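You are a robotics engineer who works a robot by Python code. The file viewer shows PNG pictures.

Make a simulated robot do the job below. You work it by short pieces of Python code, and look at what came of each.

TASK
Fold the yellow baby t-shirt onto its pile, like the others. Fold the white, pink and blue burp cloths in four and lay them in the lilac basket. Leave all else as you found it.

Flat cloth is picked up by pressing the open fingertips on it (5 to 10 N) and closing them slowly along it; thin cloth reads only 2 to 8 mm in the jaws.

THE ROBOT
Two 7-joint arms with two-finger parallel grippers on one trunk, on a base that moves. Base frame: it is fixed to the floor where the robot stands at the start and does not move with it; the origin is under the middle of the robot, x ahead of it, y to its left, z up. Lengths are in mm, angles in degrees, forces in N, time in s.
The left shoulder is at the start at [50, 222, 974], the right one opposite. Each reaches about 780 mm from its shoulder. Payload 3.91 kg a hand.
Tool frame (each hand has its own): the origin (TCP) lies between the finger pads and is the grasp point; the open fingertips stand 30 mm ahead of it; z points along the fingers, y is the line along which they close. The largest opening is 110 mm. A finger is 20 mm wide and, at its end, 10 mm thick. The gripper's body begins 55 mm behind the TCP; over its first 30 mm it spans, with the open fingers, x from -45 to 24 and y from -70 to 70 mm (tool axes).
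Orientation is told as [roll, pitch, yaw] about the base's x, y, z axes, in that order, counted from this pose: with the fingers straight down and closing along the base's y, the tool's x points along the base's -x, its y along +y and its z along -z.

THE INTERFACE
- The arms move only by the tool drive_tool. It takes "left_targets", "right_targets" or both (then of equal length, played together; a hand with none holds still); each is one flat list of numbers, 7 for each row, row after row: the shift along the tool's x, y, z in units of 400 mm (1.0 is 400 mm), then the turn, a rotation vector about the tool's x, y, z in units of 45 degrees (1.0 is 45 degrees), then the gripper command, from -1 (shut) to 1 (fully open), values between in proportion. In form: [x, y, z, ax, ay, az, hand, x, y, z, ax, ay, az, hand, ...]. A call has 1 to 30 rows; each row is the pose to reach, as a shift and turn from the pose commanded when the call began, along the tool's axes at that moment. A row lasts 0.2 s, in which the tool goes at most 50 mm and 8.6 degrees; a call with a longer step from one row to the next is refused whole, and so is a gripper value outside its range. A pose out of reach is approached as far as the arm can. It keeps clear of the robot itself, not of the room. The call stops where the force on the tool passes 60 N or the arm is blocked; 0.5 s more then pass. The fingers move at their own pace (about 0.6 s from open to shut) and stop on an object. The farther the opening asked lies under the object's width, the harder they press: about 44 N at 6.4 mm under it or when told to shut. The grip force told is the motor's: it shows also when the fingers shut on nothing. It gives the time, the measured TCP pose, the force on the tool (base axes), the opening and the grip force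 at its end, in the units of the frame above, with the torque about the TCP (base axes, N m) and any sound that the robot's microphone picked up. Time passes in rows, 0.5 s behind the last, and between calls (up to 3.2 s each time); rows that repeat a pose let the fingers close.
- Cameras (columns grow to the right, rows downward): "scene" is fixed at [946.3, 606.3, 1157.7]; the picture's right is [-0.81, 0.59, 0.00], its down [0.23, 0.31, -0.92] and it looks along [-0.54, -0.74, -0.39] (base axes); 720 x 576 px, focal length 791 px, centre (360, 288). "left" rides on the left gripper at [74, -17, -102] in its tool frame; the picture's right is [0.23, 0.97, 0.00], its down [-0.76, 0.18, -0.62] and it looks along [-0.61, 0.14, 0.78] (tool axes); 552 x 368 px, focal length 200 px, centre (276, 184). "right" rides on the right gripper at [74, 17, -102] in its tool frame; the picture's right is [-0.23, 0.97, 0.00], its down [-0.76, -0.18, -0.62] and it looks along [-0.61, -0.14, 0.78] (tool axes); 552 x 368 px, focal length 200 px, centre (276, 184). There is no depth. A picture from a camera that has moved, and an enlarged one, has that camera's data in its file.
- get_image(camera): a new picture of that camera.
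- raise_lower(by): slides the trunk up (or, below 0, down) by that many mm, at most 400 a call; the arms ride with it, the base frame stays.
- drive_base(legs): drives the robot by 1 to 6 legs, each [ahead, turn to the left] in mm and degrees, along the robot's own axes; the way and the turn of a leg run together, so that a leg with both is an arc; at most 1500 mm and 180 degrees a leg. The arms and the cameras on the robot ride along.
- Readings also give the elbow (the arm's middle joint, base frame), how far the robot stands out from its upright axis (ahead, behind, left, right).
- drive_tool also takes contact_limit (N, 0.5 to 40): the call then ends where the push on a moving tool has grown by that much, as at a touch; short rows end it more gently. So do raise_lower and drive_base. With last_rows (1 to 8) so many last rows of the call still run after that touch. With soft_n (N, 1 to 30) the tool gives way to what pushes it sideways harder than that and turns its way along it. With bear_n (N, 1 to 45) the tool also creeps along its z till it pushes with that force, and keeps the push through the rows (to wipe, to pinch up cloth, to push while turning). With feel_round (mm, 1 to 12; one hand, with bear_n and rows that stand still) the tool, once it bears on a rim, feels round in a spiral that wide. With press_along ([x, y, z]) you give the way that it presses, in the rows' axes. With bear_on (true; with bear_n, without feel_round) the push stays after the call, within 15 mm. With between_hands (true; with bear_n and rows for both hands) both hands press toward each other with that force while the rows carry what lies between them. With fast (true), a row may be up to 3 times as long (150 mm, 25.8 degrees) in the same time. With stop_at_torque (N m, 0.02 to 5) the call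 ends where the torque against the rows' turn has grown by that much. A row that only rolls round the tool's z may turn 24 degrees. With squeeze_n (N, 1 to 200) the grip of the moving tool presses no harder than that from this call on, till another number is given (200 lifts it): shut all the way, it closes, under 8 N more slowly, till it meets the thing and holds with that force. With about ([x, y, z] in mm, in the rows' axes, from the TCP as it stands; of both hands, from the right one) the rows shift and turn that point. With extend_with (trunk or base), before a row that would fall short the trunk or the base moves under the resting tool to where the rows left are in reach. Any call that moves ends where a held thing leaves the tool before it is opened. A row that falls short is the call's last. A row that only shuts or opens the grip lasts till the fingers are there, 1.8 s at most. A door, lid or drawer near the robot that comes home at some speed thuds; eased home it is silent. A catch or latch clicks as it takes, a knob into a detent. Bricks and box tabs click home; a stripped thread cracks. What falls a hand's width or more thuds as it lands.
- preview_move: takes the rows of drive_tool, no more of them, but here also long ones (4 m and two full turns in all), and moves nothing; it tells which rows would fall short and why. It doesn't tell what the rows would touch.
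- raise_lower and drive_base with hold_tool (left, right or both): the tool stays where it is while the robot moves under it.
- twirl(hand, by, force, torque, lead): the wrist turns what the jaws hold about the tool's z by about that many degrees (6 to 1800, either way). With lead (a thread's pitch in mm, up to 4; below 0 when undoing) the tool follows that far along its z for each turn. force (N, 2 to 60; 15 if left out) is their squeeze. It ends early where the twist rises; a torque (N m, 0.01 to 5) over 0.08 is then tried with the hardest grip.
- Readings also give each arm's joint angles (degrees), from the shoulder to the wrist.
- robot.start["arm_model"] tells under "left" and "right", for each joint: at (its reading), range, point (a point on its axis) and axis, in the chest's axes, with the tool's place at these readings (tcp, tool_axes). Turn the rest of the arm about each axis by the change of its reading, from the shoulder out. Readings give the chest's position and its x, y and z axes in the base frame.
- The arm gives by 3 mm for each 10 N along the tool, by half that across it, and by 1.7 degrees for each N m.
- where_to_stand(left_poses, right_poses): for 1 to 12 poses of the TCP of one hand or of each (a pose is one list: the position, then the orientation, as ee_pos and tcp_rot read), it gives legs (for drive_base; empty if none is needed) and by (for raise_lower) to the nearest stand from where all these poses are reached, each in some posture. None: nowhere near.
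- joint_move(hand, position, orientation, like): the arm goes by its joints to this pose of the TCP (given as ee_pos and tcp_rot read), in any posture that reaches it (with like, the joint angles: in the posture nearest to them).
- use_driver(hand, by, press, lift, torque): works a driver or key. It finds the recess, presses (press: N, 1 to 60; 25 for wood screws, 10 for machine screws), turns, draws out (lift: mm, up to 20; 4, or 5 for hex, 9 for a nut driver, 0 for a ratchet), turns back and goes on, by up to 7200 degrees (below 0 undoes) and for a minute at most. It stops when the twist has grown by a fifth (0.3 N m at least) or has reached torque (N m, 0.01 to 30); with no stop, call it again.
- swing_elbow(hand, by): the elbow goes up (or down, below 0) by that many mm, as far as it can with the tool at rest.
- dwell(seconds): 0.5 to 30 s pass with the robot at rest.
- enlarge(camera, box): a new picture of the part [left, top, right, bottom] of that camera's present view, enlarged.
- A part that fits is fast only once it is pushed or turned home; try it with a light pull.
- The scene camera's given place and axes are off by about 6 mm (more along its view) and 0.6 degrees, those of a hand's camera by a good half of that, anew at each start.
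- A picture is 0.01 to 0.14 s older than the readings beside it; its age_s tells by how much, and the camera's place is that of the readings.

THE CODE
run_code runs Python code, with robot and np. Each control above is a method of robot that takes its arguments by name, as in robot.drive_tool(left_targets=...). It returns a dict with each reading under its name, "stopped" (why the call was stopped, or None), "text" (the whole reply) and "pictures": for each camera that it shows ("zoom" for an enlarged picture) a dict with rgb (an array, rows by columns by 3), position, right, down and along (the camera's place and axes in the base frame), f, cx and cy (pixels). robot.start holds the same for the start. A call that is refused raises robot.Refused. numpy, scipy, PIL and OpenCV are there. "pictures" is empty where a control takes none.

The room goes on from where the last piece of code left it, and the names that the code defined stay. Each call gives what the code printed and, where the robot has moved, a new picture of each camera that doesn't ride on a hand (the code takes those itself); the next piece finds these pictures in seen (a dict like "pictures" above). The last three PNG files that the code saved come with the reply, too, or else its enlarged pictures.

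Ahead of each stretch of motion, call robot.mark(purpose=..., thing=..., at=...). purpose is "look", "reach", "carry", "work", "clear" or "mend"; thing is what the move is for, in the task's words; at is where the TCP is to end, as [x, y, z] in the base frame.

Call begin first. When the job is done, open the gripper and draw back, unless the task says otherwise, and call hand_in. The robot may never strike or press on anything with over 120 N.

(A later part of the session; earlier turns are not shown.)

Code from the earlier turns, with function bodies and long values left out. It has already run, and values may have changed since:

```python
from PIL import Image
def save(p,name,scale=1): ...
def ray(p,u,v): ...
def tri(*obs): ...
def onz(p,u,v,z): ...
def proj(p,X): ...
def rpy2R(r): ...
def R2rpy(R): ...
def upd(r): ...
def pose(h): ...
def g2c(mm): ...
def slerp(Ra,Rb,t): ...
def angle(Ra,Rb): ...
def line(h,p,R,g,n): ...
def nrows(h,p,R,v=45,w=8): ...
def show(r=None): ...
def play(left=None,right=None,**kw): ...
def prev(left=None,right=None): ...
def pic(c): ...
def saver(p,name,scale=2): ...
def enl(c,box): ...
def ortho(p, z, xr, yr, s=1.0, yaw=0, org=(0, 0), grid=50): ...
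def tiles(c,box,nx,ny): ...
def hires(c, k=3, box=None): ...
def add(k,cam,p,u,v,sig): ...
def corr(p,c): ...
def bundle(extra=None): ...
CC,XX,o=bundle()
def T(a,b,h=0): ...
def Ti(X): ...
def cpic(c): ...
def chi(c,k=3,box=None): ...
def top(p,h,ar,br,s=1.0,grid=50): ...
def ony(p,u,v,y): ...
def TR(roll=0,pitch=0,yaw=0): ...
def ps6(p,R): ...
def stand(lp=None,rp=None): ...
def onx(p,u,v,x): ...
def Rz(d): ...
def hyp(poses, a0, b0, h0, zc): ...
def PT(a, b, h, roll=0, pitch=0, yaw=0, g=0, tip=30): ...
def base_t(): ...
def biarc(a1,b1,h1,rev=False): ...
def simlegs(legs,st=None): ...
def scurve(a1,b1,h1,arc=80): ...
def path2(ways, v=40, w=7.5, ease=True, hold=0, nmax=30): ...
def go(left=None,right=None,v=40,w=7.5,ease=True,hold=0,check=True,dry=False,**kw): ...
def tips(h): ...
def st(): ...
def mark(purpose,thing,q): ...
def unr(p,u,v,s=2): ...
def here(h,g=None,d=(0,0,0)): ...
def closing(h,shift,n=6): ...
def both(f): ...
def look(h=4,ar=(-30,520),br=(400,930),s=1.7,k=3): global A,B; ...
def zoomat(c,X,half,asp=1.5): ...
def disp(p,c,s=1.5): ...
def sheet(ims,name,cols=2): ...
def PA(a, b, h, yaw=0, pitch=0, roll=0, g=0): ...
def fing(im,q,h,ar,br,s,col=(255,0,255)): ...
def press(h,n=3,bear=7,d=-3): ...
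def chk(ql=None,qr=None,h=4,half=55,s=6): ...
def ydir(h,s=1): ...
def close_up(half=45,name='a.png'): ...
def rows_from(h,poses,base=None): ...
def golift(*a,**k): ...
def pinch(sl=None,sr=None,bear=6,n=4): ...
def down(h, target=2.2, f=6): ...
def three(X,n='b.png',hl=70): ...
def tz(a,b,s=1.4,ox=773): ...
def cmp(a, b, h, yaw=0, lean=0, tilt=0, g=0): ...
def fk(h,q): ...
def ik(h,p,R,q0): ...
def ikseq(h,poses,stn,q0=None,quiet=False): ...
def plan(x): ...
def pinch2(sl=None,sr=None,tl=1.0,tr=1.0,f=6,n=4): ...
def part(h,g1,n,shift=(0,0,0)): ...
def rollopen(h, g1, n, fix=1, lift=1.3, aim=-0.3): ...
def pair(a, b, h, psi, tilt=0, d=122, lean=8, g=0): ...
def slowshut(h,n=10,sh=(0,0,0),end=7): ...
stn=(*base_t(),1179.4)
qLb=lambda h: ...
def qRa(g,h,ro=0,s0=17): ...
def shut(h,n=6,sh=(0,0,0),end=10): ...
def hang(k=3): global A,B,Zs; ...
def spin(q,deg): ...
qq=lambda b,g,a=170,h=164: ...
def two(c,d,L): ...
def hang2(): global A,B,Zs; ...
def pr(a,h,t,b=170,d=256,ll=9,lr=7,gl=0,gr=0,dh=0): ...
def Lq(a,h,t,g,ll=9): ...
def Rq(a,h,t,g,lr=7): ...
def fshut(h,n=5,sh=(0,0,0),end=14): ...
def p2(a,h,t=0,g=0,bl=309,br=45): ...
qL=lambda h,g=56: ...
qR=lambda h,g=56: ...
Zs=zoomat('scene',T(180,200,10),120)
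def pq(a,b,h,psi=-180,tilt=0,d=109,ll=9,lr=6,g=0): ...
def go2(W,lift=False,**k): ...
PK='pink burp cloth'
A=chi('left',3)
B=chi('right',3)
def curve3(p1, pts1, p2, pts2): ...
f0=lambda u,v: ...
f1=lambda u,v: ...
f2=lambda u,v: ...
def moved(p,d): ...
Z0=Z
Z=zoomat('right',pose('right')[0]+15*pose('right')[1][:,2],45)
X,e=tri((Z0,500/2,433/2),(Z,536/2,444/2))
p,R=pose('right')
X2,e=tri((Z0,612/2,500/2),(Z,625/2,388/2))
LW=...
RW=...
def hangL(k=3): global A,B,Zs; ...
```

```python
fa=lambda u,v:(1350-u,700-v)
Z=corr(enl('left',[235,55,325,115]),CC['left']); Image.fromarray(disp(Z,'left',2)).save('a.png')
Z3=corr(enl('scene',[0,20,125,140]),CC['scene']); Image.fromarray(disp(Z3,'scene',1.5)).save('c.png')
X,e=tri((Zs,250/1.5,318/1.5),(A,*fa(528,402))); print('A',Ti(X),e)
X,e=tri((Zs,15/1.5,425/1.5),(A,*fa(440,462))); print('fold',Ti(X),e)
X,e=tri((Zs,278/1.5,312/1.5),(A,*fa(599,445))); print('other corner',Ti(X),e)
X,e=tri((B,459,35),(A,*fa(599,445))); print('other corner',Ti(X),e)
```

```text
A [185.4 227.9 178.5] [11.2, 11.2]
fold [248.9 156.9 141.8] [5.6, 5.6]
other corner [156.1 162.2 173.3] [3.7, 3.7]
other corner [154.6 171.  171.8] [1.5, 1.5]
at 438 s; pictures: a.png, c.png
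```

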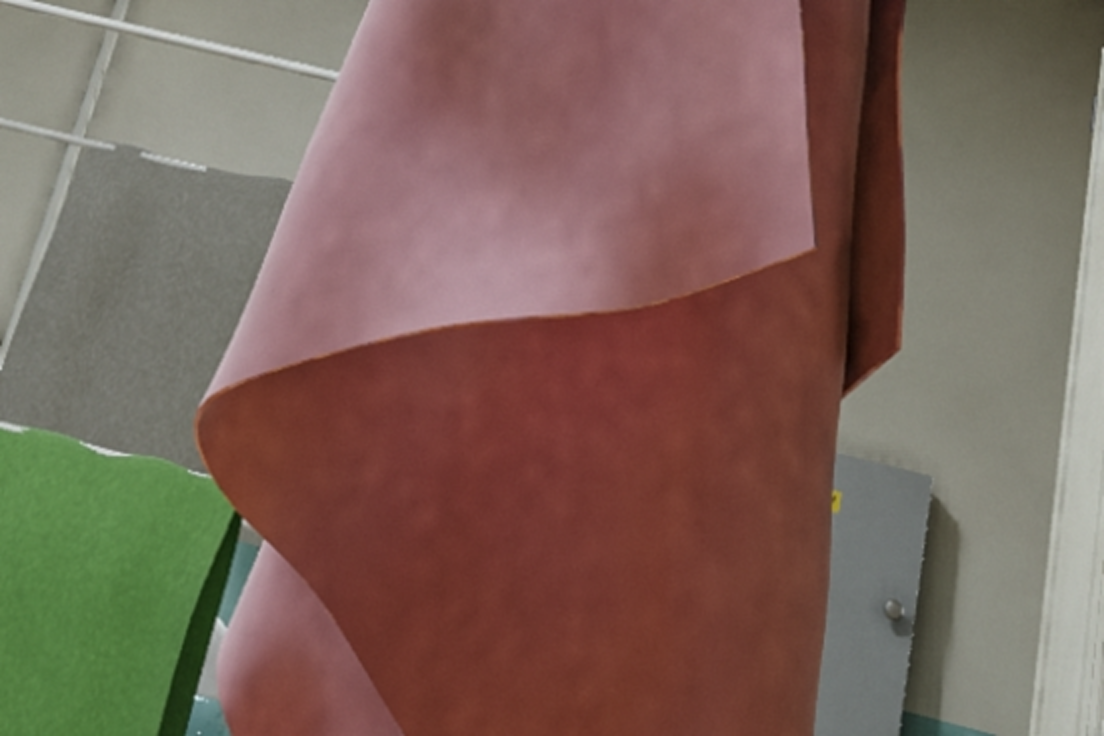

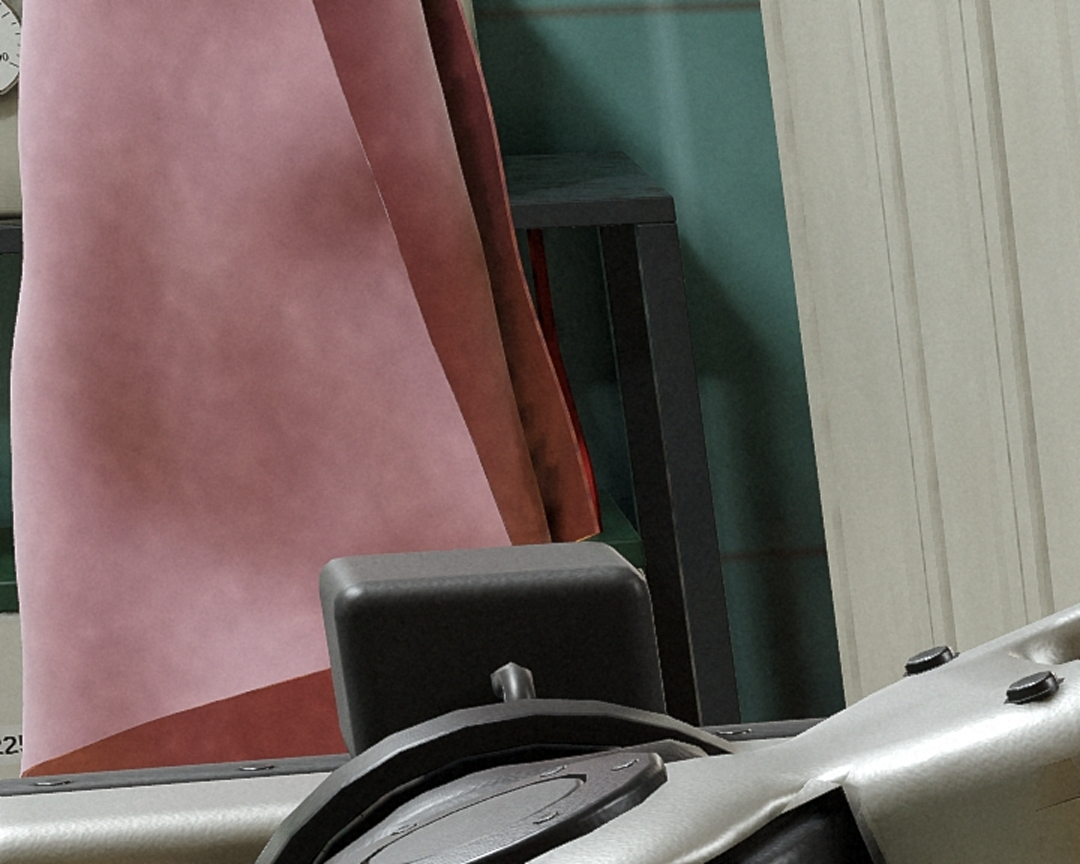

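```python
X,e=tri((Z3,535/1.5,600/1.5),(Z,*unr(Z,814,247,2))); print('A',Ti(X),e)
tl=[(800,20),(806,130),(814,247),(730,280),(640,307),(540,317),(440,328),(330,355),(240,383),(200,412)]
ts=[(330,40),(370,170),(440,355),(512,545),(535,600),(430,633),(330,668),(180,715),(25,775)]
out=curve3(Z,[unr(Z,*u,2) for u in tl],Z3,[(u/1.5,v/1.5) for u,v in ts])
print(proj(B,X))
```

```text
A [174.  225.1 173.7] [2.7, 2.7]
[152. 358.] [180. 283. 185.] [1.5, 1.5]
[149. 303.] [177. 255. 180.] [2.0, 2.0]
[145. 244.] [174. 222. 174.] [2.7, 2.7]
[187. 228.] [181. 213. 170.] [0.1, 0.1]
[232. 214.] [192. 204. 166.] [0.0, 0.0]
[282. 210.] [205. 203. 162.] [0.1, 0.1]
[332. 204.] [218. 200. 158.] [0.1, 0.1]
[387. 190.] [233. 191. 153.] [0.1, 0.1]
[432. 176.] [245. 184. 148.] [0.1, 0.1]
[452. 162.] [251. 174. 144.] [0.1, 0.1]
[450.22207542 -83.44499263]
at 438 s; pictures: none, as the robot has not moved
```

```python
Z0=Z
LW=[PA(150,320,178,-70,-87,0,48),PA(160,255,179,-61,-88,0,44),PA(190,202,179,-60,-88,0,42)]
ikseq('left',LW,stn)
mark('reach',PK,LW[-1]); go(left=LW,v=28,w=6); st()
Z=zoomat('left',pose('left')[0]+15*pose('left')[1][:,2],45); Image.fromarray(disp(Z,'left',2)).save('a.png')
```

```text
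left 0 [150. 320. 178.] [-16  51  10 111 136 -64 -83] 
  left 1 [160. 255. 179.] [-17  42   5 124 118 -47 -72] 
  left 2 [190. 202. 179.] [ -6  37  -8 123 103 -41 -61] 
left tip [190.9 201.2 180.2] rpy [  1.4 -88.2 -61.3] F [0.7, 0.1, -0.3] open 41.2 gf 0.1 J [2, 57, -25, 124, 130, -22, -80]
right tip [200.1 150.6 430.7] rpy [  0.2 -17.8 -90.4] F [-1.3, 0.4, -1.5] open 1.6 gf 39.4 J [141, -20, -123, 40, -35, 116, -39]
t 440.9 chest z 1178.7
at 441 s; pictures: scene, a.png
```

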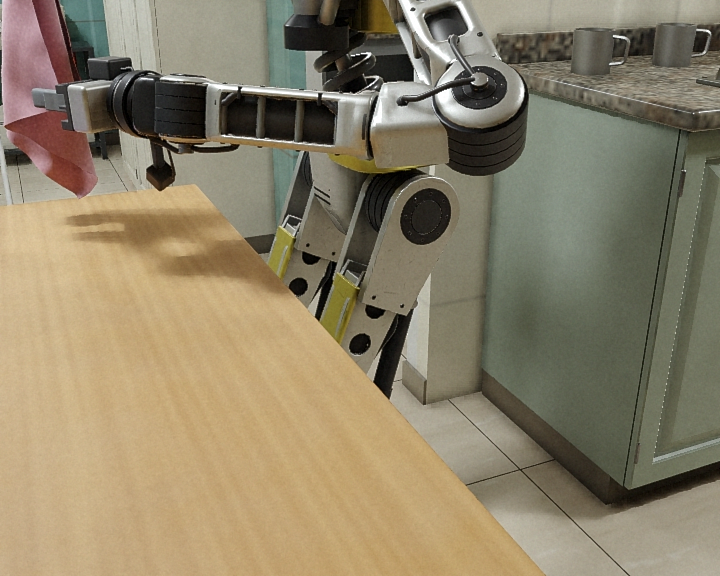

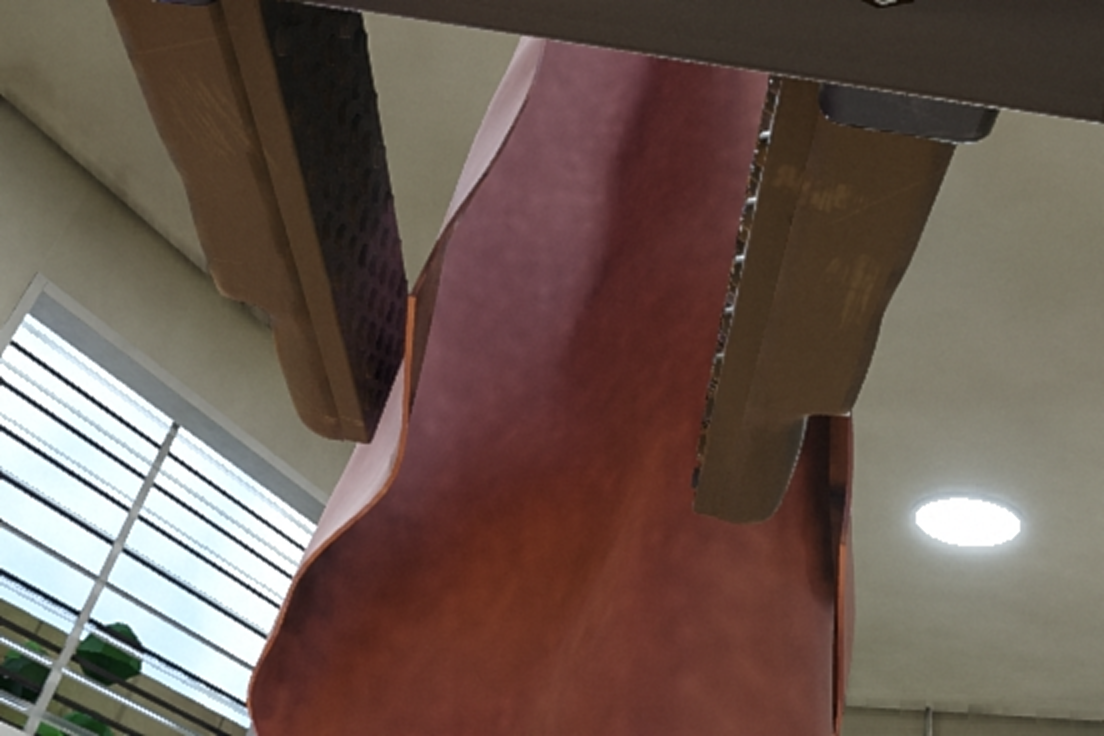

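```python
X,e=tri((Z0,*unr(Z0,814,247,2)),(Z,*unr(Z,412,296,2))); p,R=pose('left'); print(Ti(X),e,R.T@(X-p))
Z3=corr(enl('scene',[0,40,125,140]),CC['scene']); Image.fromarray(disp(Z3,'scene',1.5)).save('c.png')
```

```text
[172.7 245.2 168.8] [1.6, 1.6] [ 12.83826572   6.34627924 -16.78462609]
at 441 s; pictures: c.png
```

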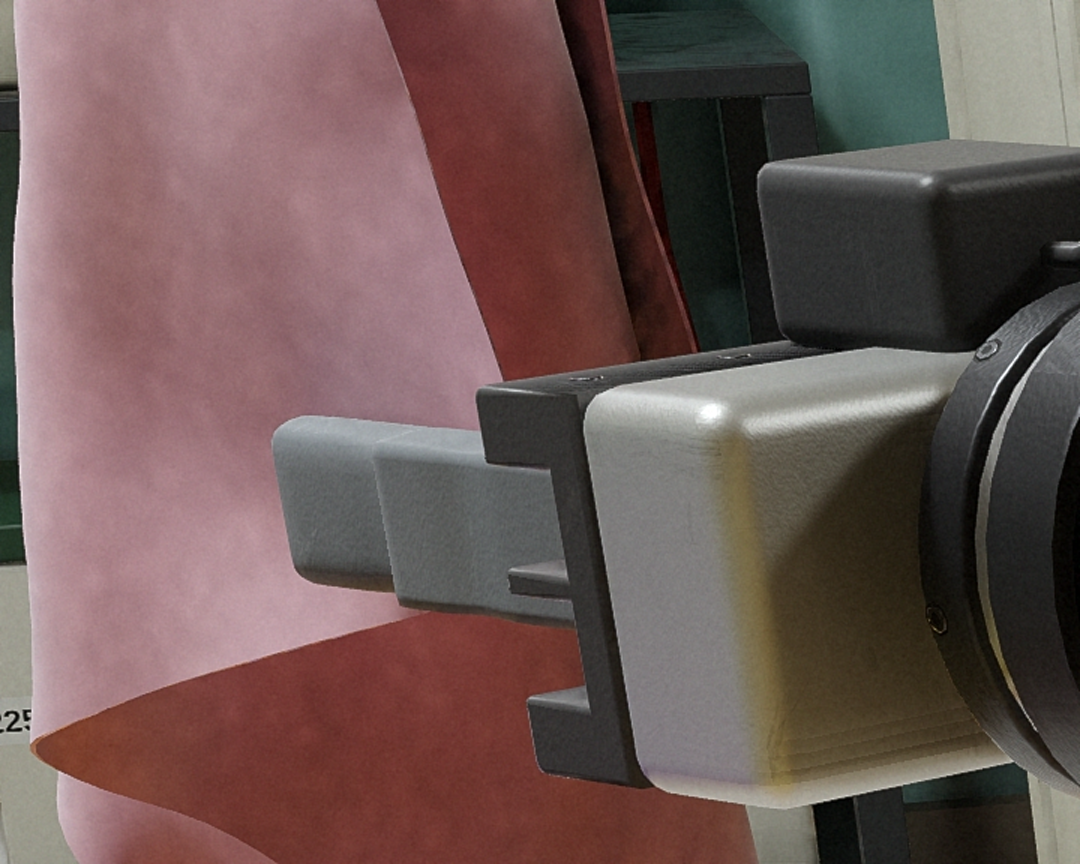

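```python
p,R=pose('left'); q=lambda f,g:(p+R@np.array([6,9,-22.])*f,R,g)
play(left=[q(0.6,38),q(1,30),q(1,0),q(1,0)]); st()
print('distance',np.linalg.norm(tips('left')-tips('right')))
Z=zoomat('left',pose('left')[0]+15*pose('left')[1][:,2],45); Image.fromarray(disp(Z,'left',2)).save('a.png')
LW=[];RW=[]
for c,d,L,yl,pl,pr_ in [((200,185,315),(0,0.6,-0.8),256,-70,-66,-2),((215,176,322),(0,0.9,-0.44),256,-82,-42,10),((240,172,318),(0,1,0),256,-90,-20,21)]:
    l,r_=two(c,d,L); LW.append(PA(*l,yl,pl,0,0)); RW.append(PA(*r_,-90,pr_,0,0))
ikseq('left',LW,stn); ikseq('right',RW,stn); go(left=LW,right=RW,w=6,dry=True)
```

```text
left tip [186.8 225.3 174.5] rpy [ -3.3 -88.  -56.6] F [0.9, 1.5, -0.6] open 1.6 gf 43.7 J [-5, 57, -17, 122, 134, -27, -84]
right tip [200.3 150.6 430.6] rpy [  0.2 -17.8 -90.4] F [-0.7, 0.7, -1.0] open 1.6 gf 39.5 J [141, -20, -123, 40, -35, 116, -39]
t 442.5 chest z 1178.6
distance 267.11336544620906
  left 0 [200. 262. 213.] [ 23  67 -23 118 117 -51 -50] 
  left 1 [215. 291. 266.] [ 62  58 -40 105 111 -87 -40] 
  left 2 [240. 300. 318.] [ 100   48  -73   89  112 -100  -44] 
  right 0 [200. 108. 417.] [ 142    4 -113   68  -38   98  -31] 
  right 1 [215.  61. 378.] [ 135   23 -108   86  -45   87  -29] 
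  right 2 [240.  44. 318.] [ 123   35 -104   94  -52   76  -32] 
PREVIEW (15 rows): every row is in reach
at 443 s; pictures: scene, a.png
```

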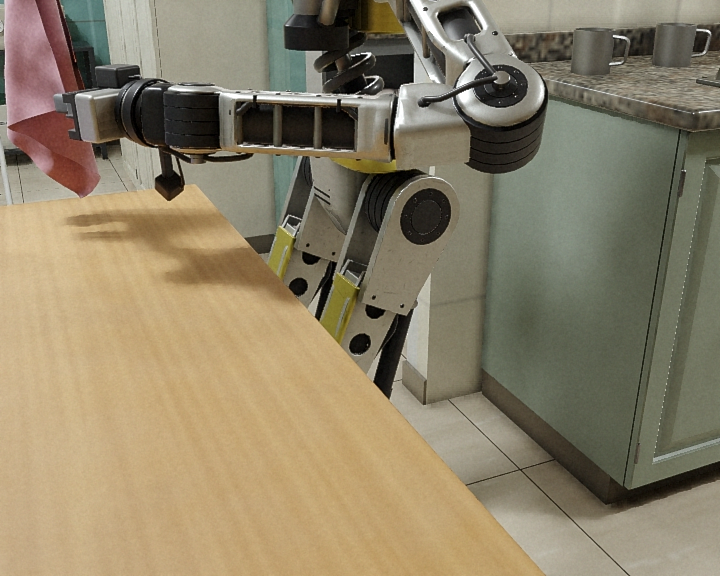

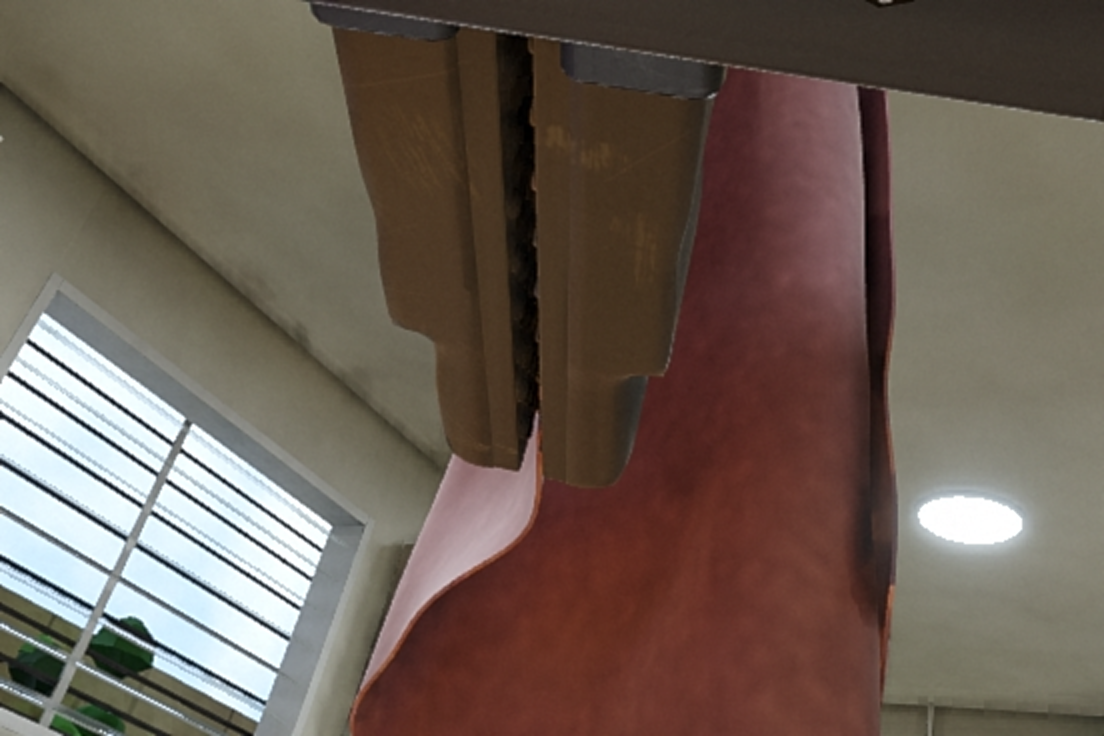

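```python
LW=[];RW=[]
for c,d,L,yl,pl,pr_ in [((200,185,318),(0,0.6,-0.8),266,-70,-66,-2),((210,178,330),(0,0.9,-0.44),268,-82,-42,10),((225,175,325),(0,1,0),271,-90,-20,21)]:
    l,r_=two(c,d,L); LW.append(PA(*l,yl,pl,0,0)); RW.append(PA(*r_,-90,pr_,0,0))
mark('work',PK,RW[-1]); go(left=LW,right=RW,w=6); st(); hang2()
```

```text
left tip [225.5 310.9 324.3] rpy [  0.  -20.2 -90. ] F [-0.7, 1.3, -1.3] open 1.6 gf 44.1 J [89, 48, -55, 93, 107, -109, -40]
right tip [224.6  40.2 324.3] rpy [ -0.3  21.  -89.7] F [-0.1, 0.7, 3.2] open 1.6 gf 39.6 J [140, 31, -125, 98, -36, 66, -41]
t 446.2 chest z 1181.1
at 447 s; pictures: scene, b.png, a.png, c.png
```

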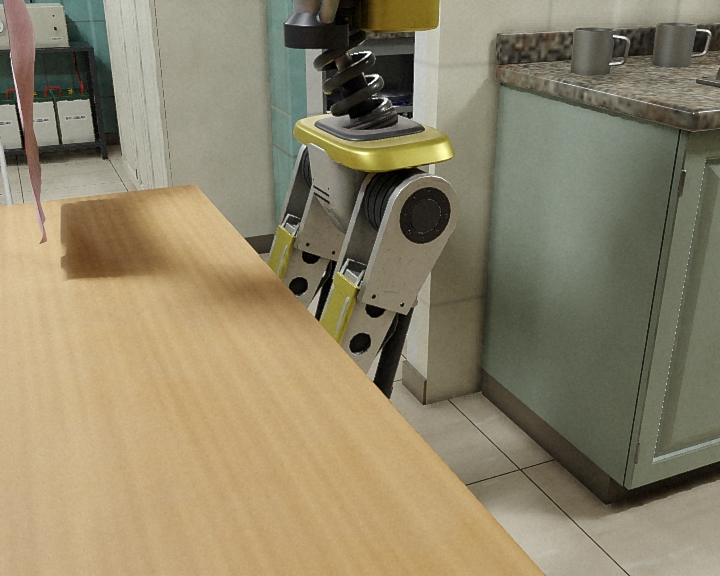

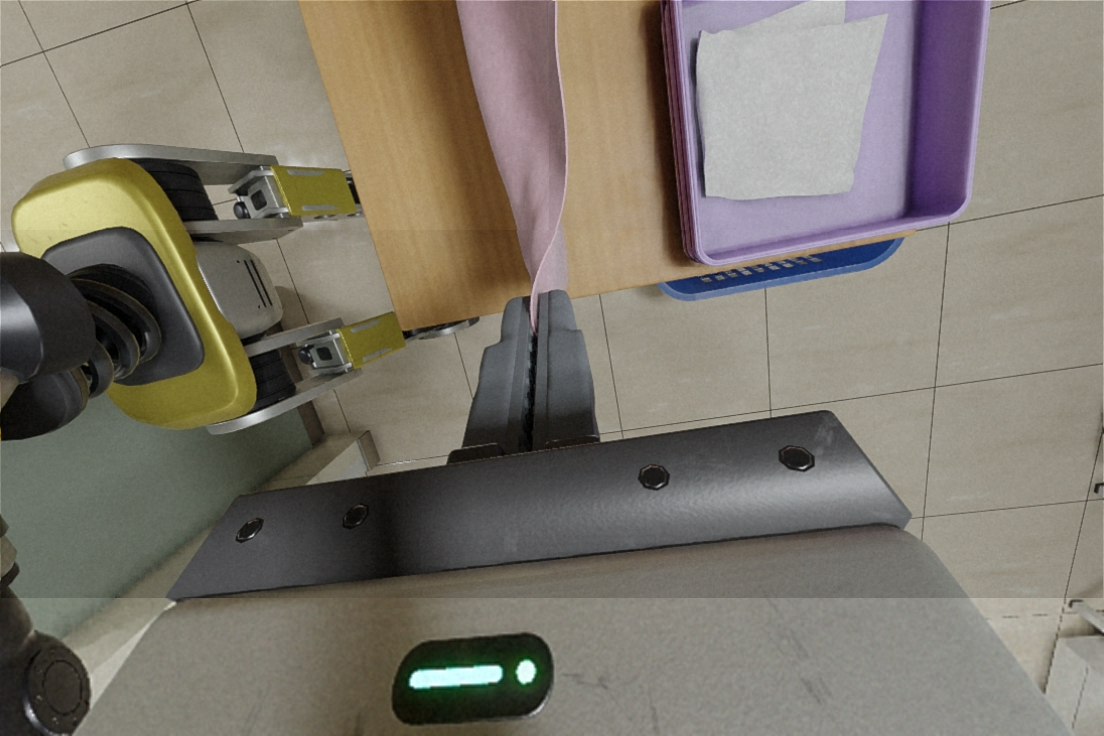

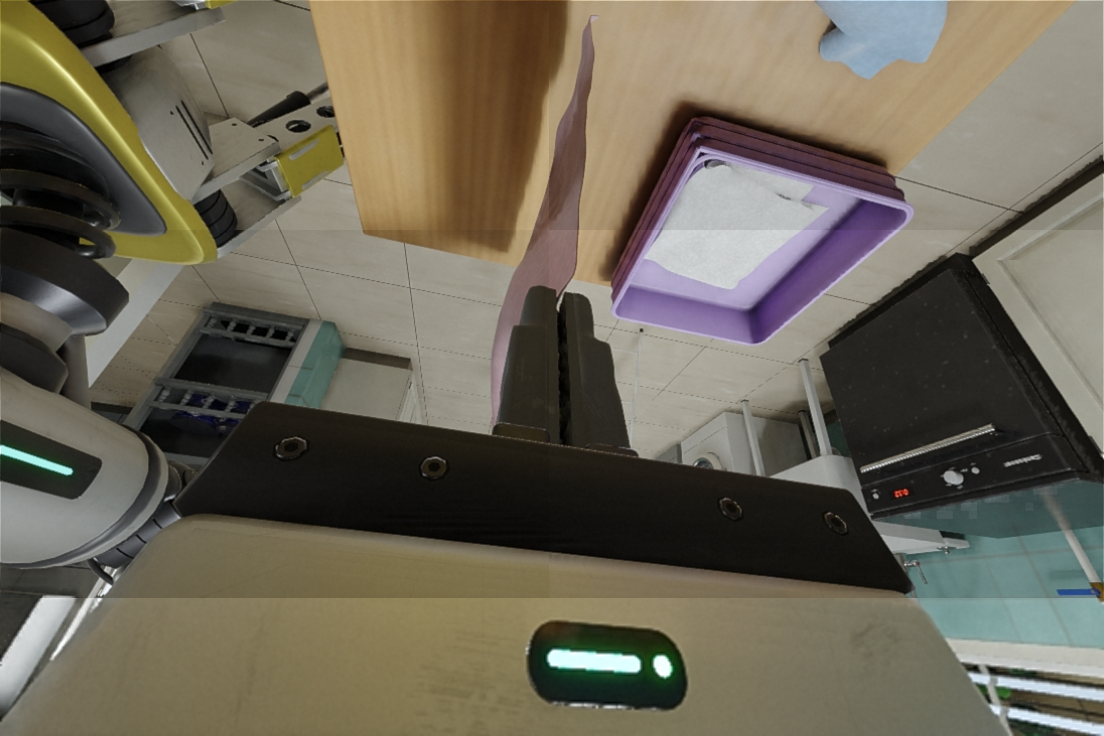

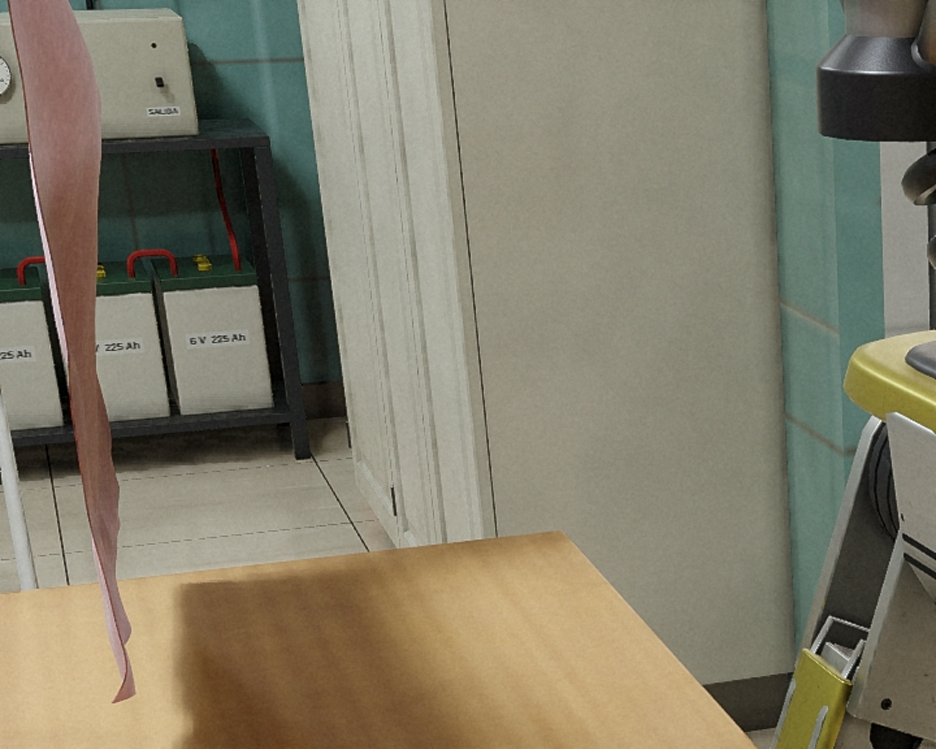

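```python
X,e=tri((Zs,113/1.3,702/1.3),(A,597,16)); print('lower corner',Ti(X),e)
hl=324-Ti(X)[2]; print(hl)
def pk(a,h,t,b=176,d=275,ll=20,lr=20,g=0): return cmp(a,b+d/2,h,-90,-ll,t,g),cmp(a,b-d/2,h,-90,lr,t,g)
W=[pk(290,hl+28,5),pk(305,hl+8,8),pk(262,hl-22,8),pk(190,hl-85,8),pk(120,hl-145,5),pk(72,hl-180,0)]
ikseq('left',[x[0] for x in W],stn); ikseq('right',[x[1] for x in W],stn)
mark('work',PK,W[-1][1]); go2(W,v=28); st()
Zs=zoomat('scene',T(160,200,30),150); Image.fromarray(disp(Zs,'scene',1.5)).save('c.png')
look(2,(0,340),(-10,360),2.6)
```

```text
lower corner [236.2 315.7  43.4] [2.9, 2.9]
280.6
  left 0 [290. 314. 309.] [100  45 -76  80 108 -96 -53] 
  left 1 [305. 314. 289.] [102  46 -83  81 109 -89 -56] 
  left 2 [262. 314. 259.] [102  54 -86  96 109 -83 -51] 
  left 3 [190. 314. 196.] [ 96  67 -89 117 103 -75 -45] 
  left 4 [120. 314. 136.] [ 88  76 -91 131  96 -69 -41] 
  left 5 [ 72. 314. 101.] [ 81  80 -93 136  93 -67 -39] 
  right 0 [290.  38. 309.] [ 126   30 -114   86  -50   70  -41] 
  right 1 [305.  38. 289.] [ 119   32 -107   87  -60   70  -38] 
  right 2 [262.  38. 259.] [ 115   38 -103  101  -68   68  -29] 
  right 3 [190.  38. 196.] [ 108   44 -102  121  -82   63  -13] 
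  right 4 [120.  38. 136.] [  98   47 -102  134  -96   61    0] 
  right 5 [ 72.  38. 101.] [  88   47 -102  139 -103   62    6] 
left tip [ 71.7 313.5 101.4] rpy [ -0.1 -19.9 -90.2] F [1.2, 1.3, -0.3] open 1.6 gf 44.0 J [63, 80, -74, 136, 92, -70, -39]
right tip [ 72.1  38.8 100.6] rpy [  0.1  20.1 -90. ] F [2.5, 0.5, 2.1] open 1.6 gf 39.1 J [112, 39, -127, 140, -100, 43, 12]
t 450.9 chest z 1179.8
at 451 s; pictures: scene, c.png, a.png, b.png
```

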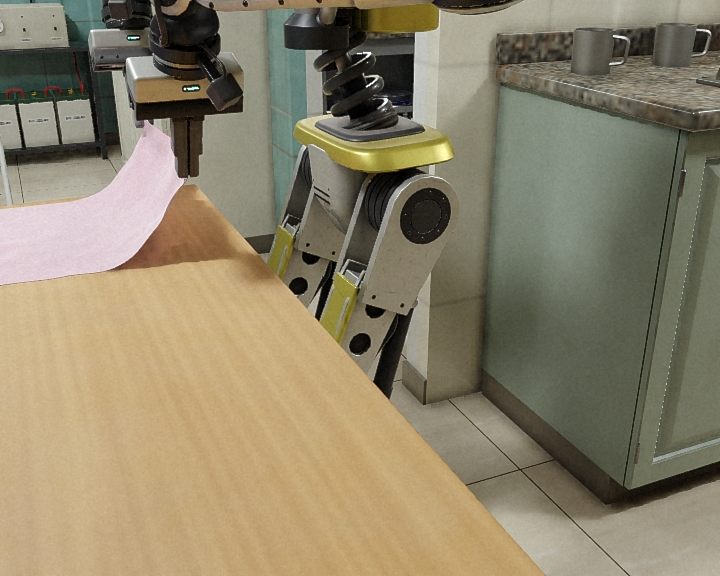

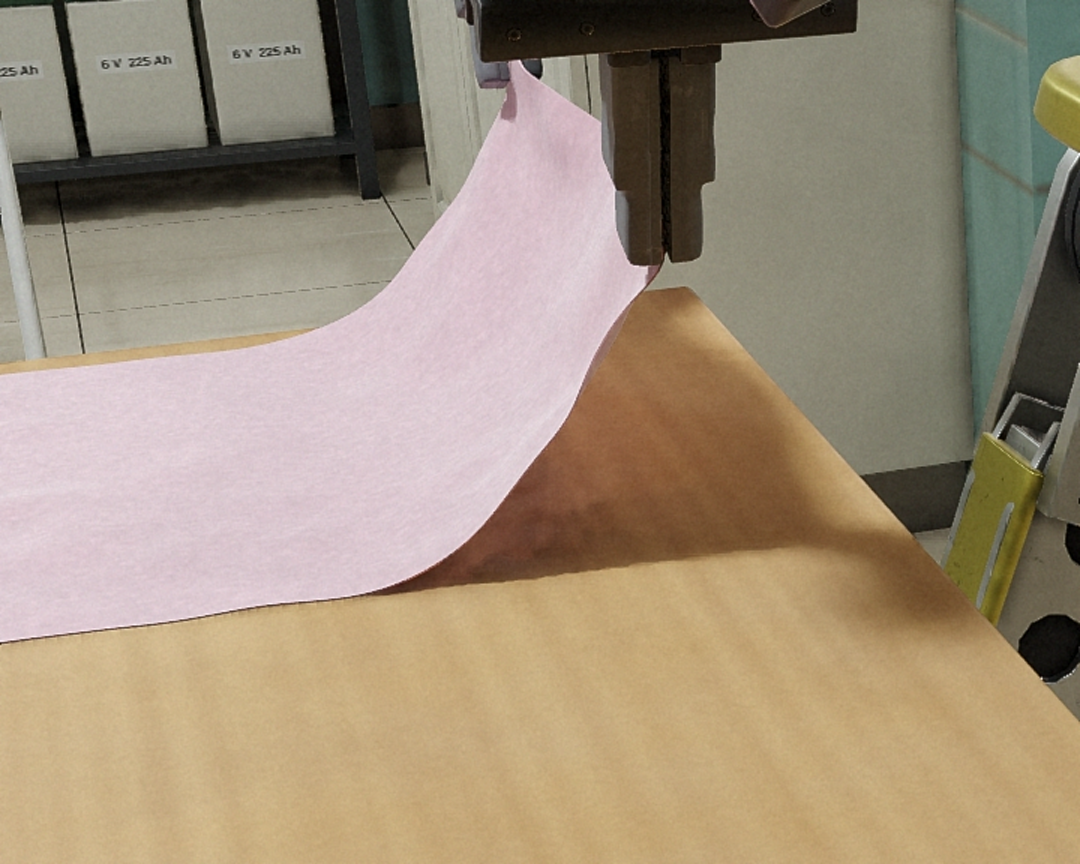

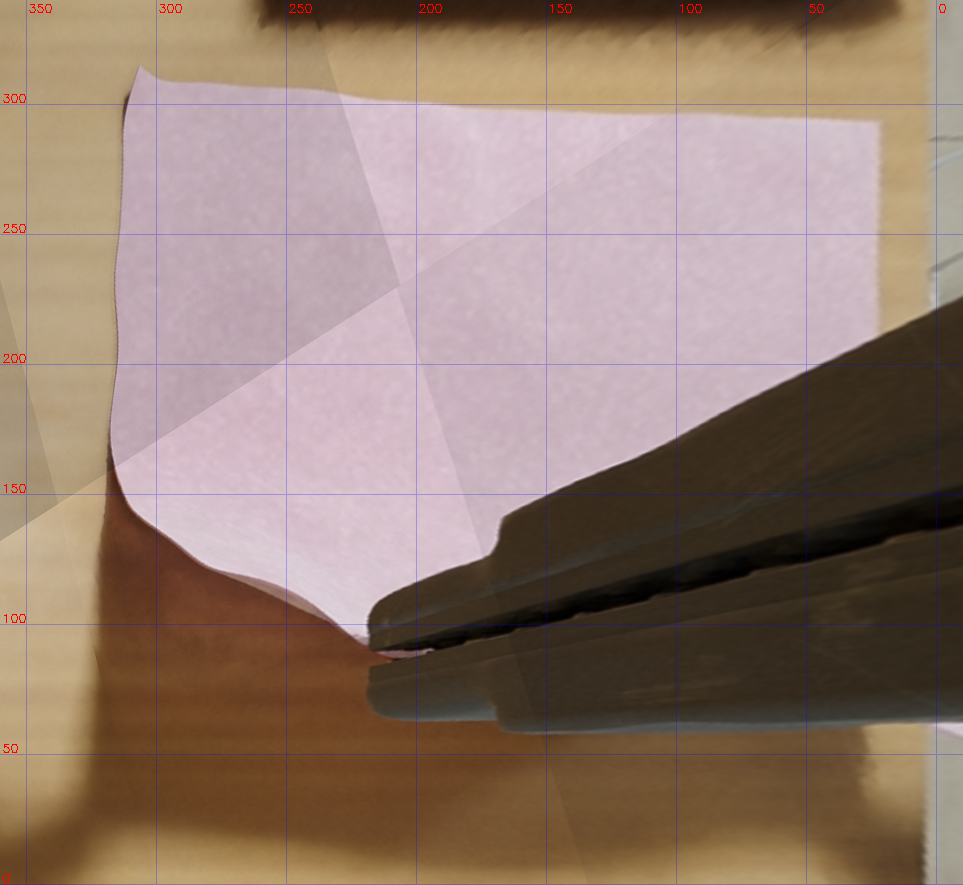

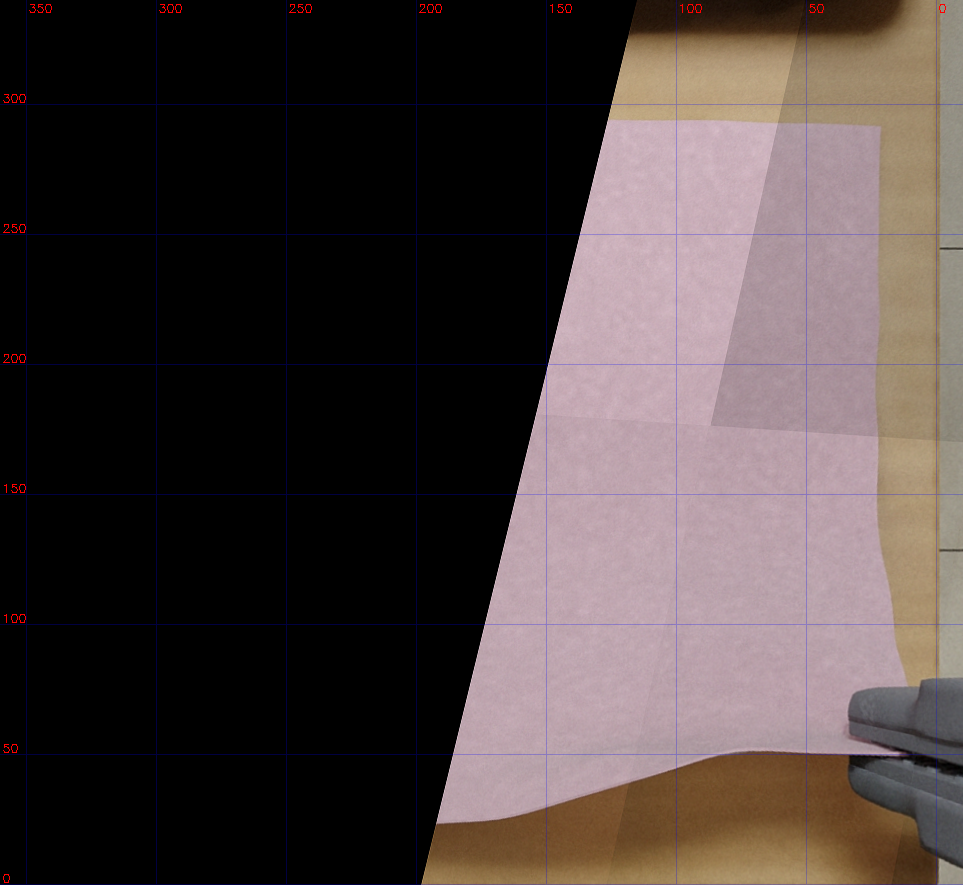

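```python
def pk2(aL,aR,hL,hR,t,bL=312,bR=38,ll=20,lr=20,g=0): return cmp(aL,bL,hL,-90,-ll,t,g),cmp(aR,bR,hR,-90,lr,t,g)
W=[pk2(24,40,101,100,-20),pk2(60,68,122,116,-16,310,36),pk2(125,122,120,112,-14,308,34),pk2(185,178,88,82,-16,306,33)]
ikseq('left',[x[0] for x in W],stn); ikseq('right',[x[1] for x in W],stn)
mark('work',PK,pk2(243,234,9,9,-20)[1]); go2(W[:1],v=22); go2(W[1:],v=28); st()
Zs=zoomat('scene',T(160,200,30),150); Image.fromarray(disp(Zs,'scene',1.5)).save('c.png')
look(2,(60,340),(-10,360),2.6)
```

```text
left 0 [ 24. 312. 101.] [ 64  75 -77 131 106 -82 -37] 
  left 1 [ 60. 310. 122.] [ 70  72 -77 127 107 -83 -38] 
  left 2 [125. 308. 120.] [ 75  64 -80 114 106 -84 -42] 
  left 3 [185. 306.  88.] [ 76  53 -85  96 107 -84 -50] 
  right 0 [ 40.  38. 100.] [  96   45 -111  131  -75   56   -7] 
  right 1 [ 68.  36. 116.] [  93   46 -104  129  -76   62   -8] 
  right 2 [122.  34. 112.] [ 90  45 -99 119 -76  66 -16] 
  right 3 [178.  33.  82.] [ 84  40 -97 102 -73  69 -28] 
left tip [185.1 306.6  88.9] rpy [-16.6 -19.6 -84.4] F [0.4, 1.7, 0.2] open 1.6 gf 43.8 J [67, 53, -73, 97, 102, -89, -48]
right tip [178.1  32.4  82.1] rpy [-16.6  19.1 -95.6] F [0.7, 0.5, 2.0] open 1.6 gf 39.0 J [100, 36, -118, 103, -61, 56, -33]
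t 454.5 chest z 1180.2
at 455 s; pictures: scene, c.png, a.png, b.png
```

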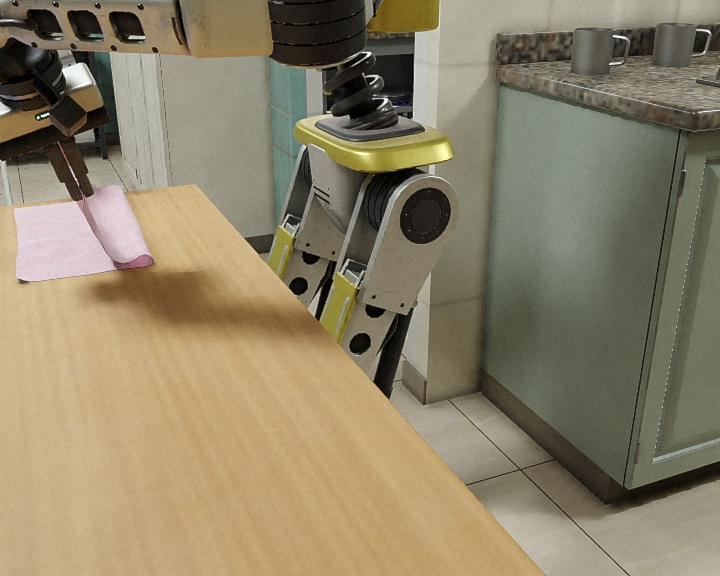

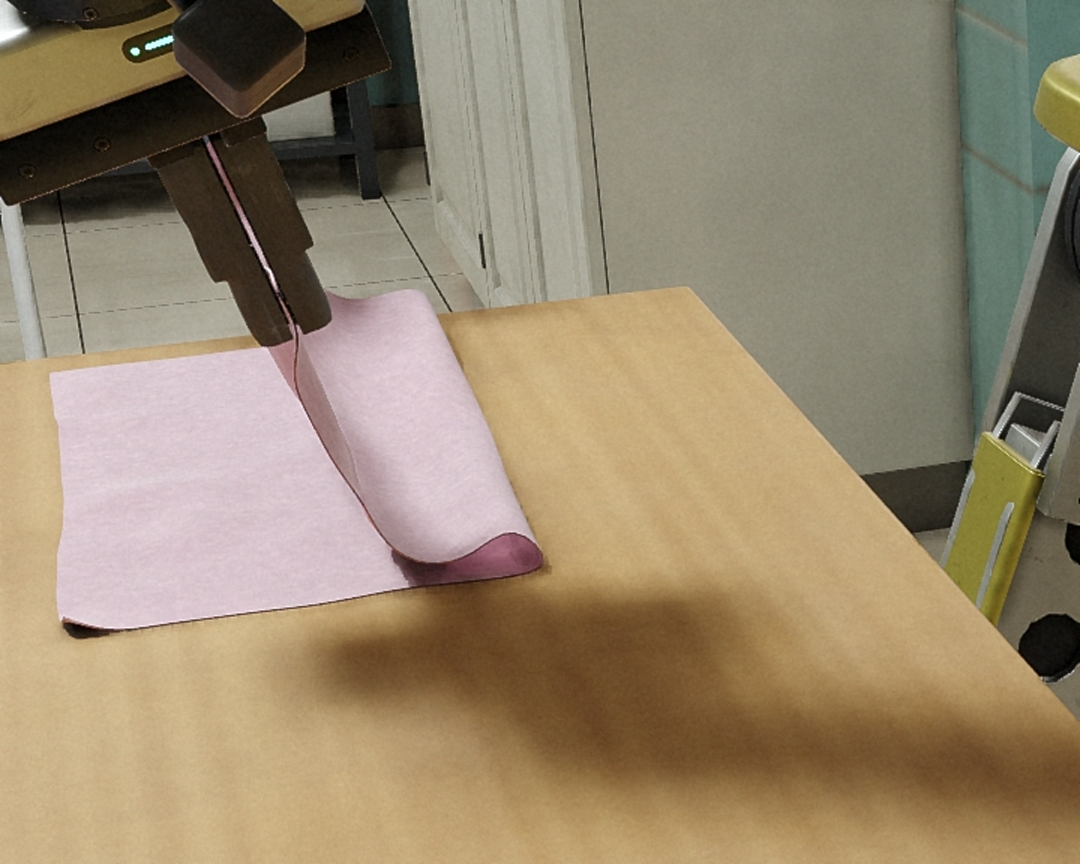

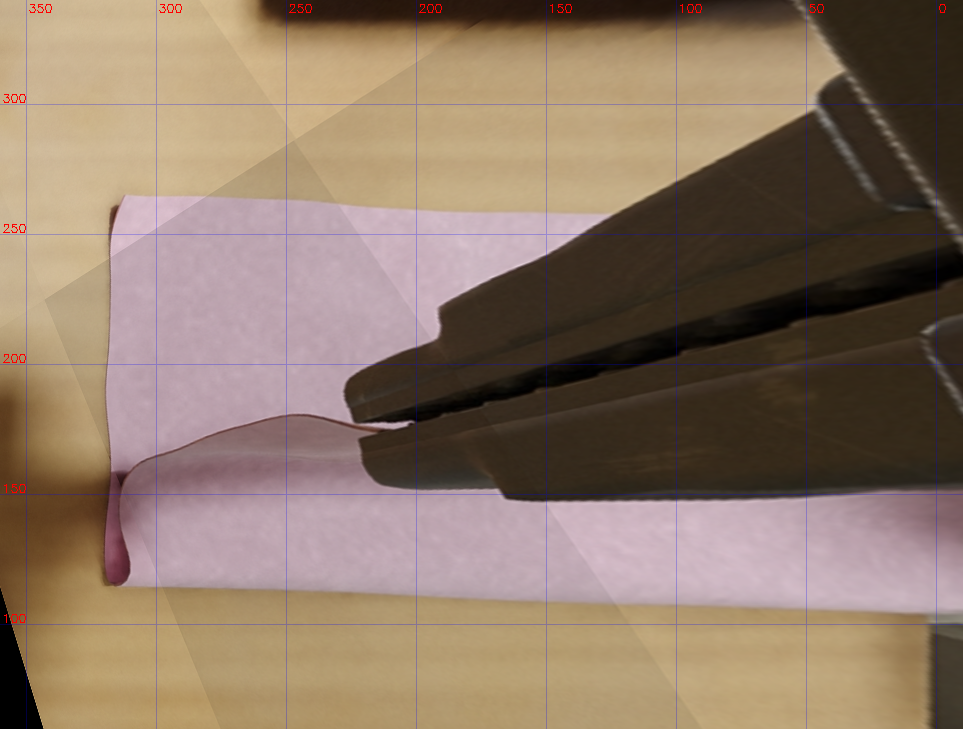

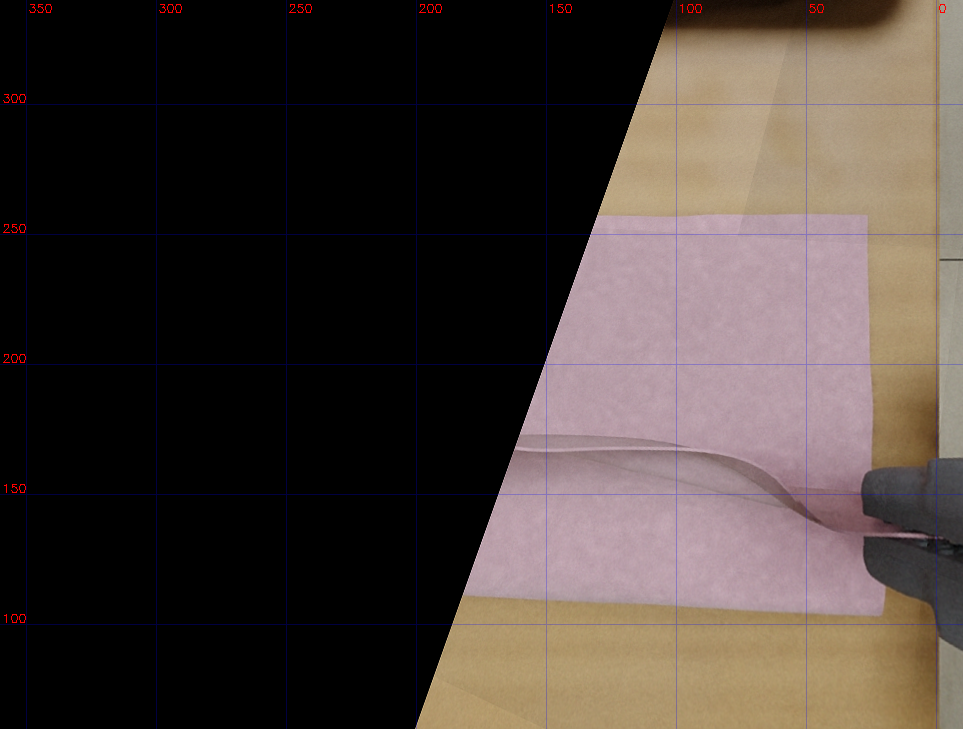

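```python
W=[pk2(218,206,56,52,-17,306,34),pk2(238,224,24,23,-18,306,34),pk2(245,230,10,10,-18,306,34)]
go2(W,v=22); st()
close_up(50,'b.png'); Zs=zoomat('scene',T(190,240,10),120); Image.fromarray(disp(Zs,'scene',1.5)).save('c.png')
```

```text
left tip [244.5 306.9   9.1] rpy [-19.4 -18.8 -83.5] F [-0.5, 0.9, 0.9] open 1.6 gf 43.9 J [65, 38, -77, 69, 99, -87, -62]
right tip [229.5  34.3  10.6] rpy [-19.3  18.9 -96.6] F [0.5, -0.6, 4.0] open 1.6 gf 39.1 J [87, 28, -116, 81, -58, 59, -46]
t 456.4 chest z 1179.5
at 456 s; pictures: scene, b.png, c.png
```

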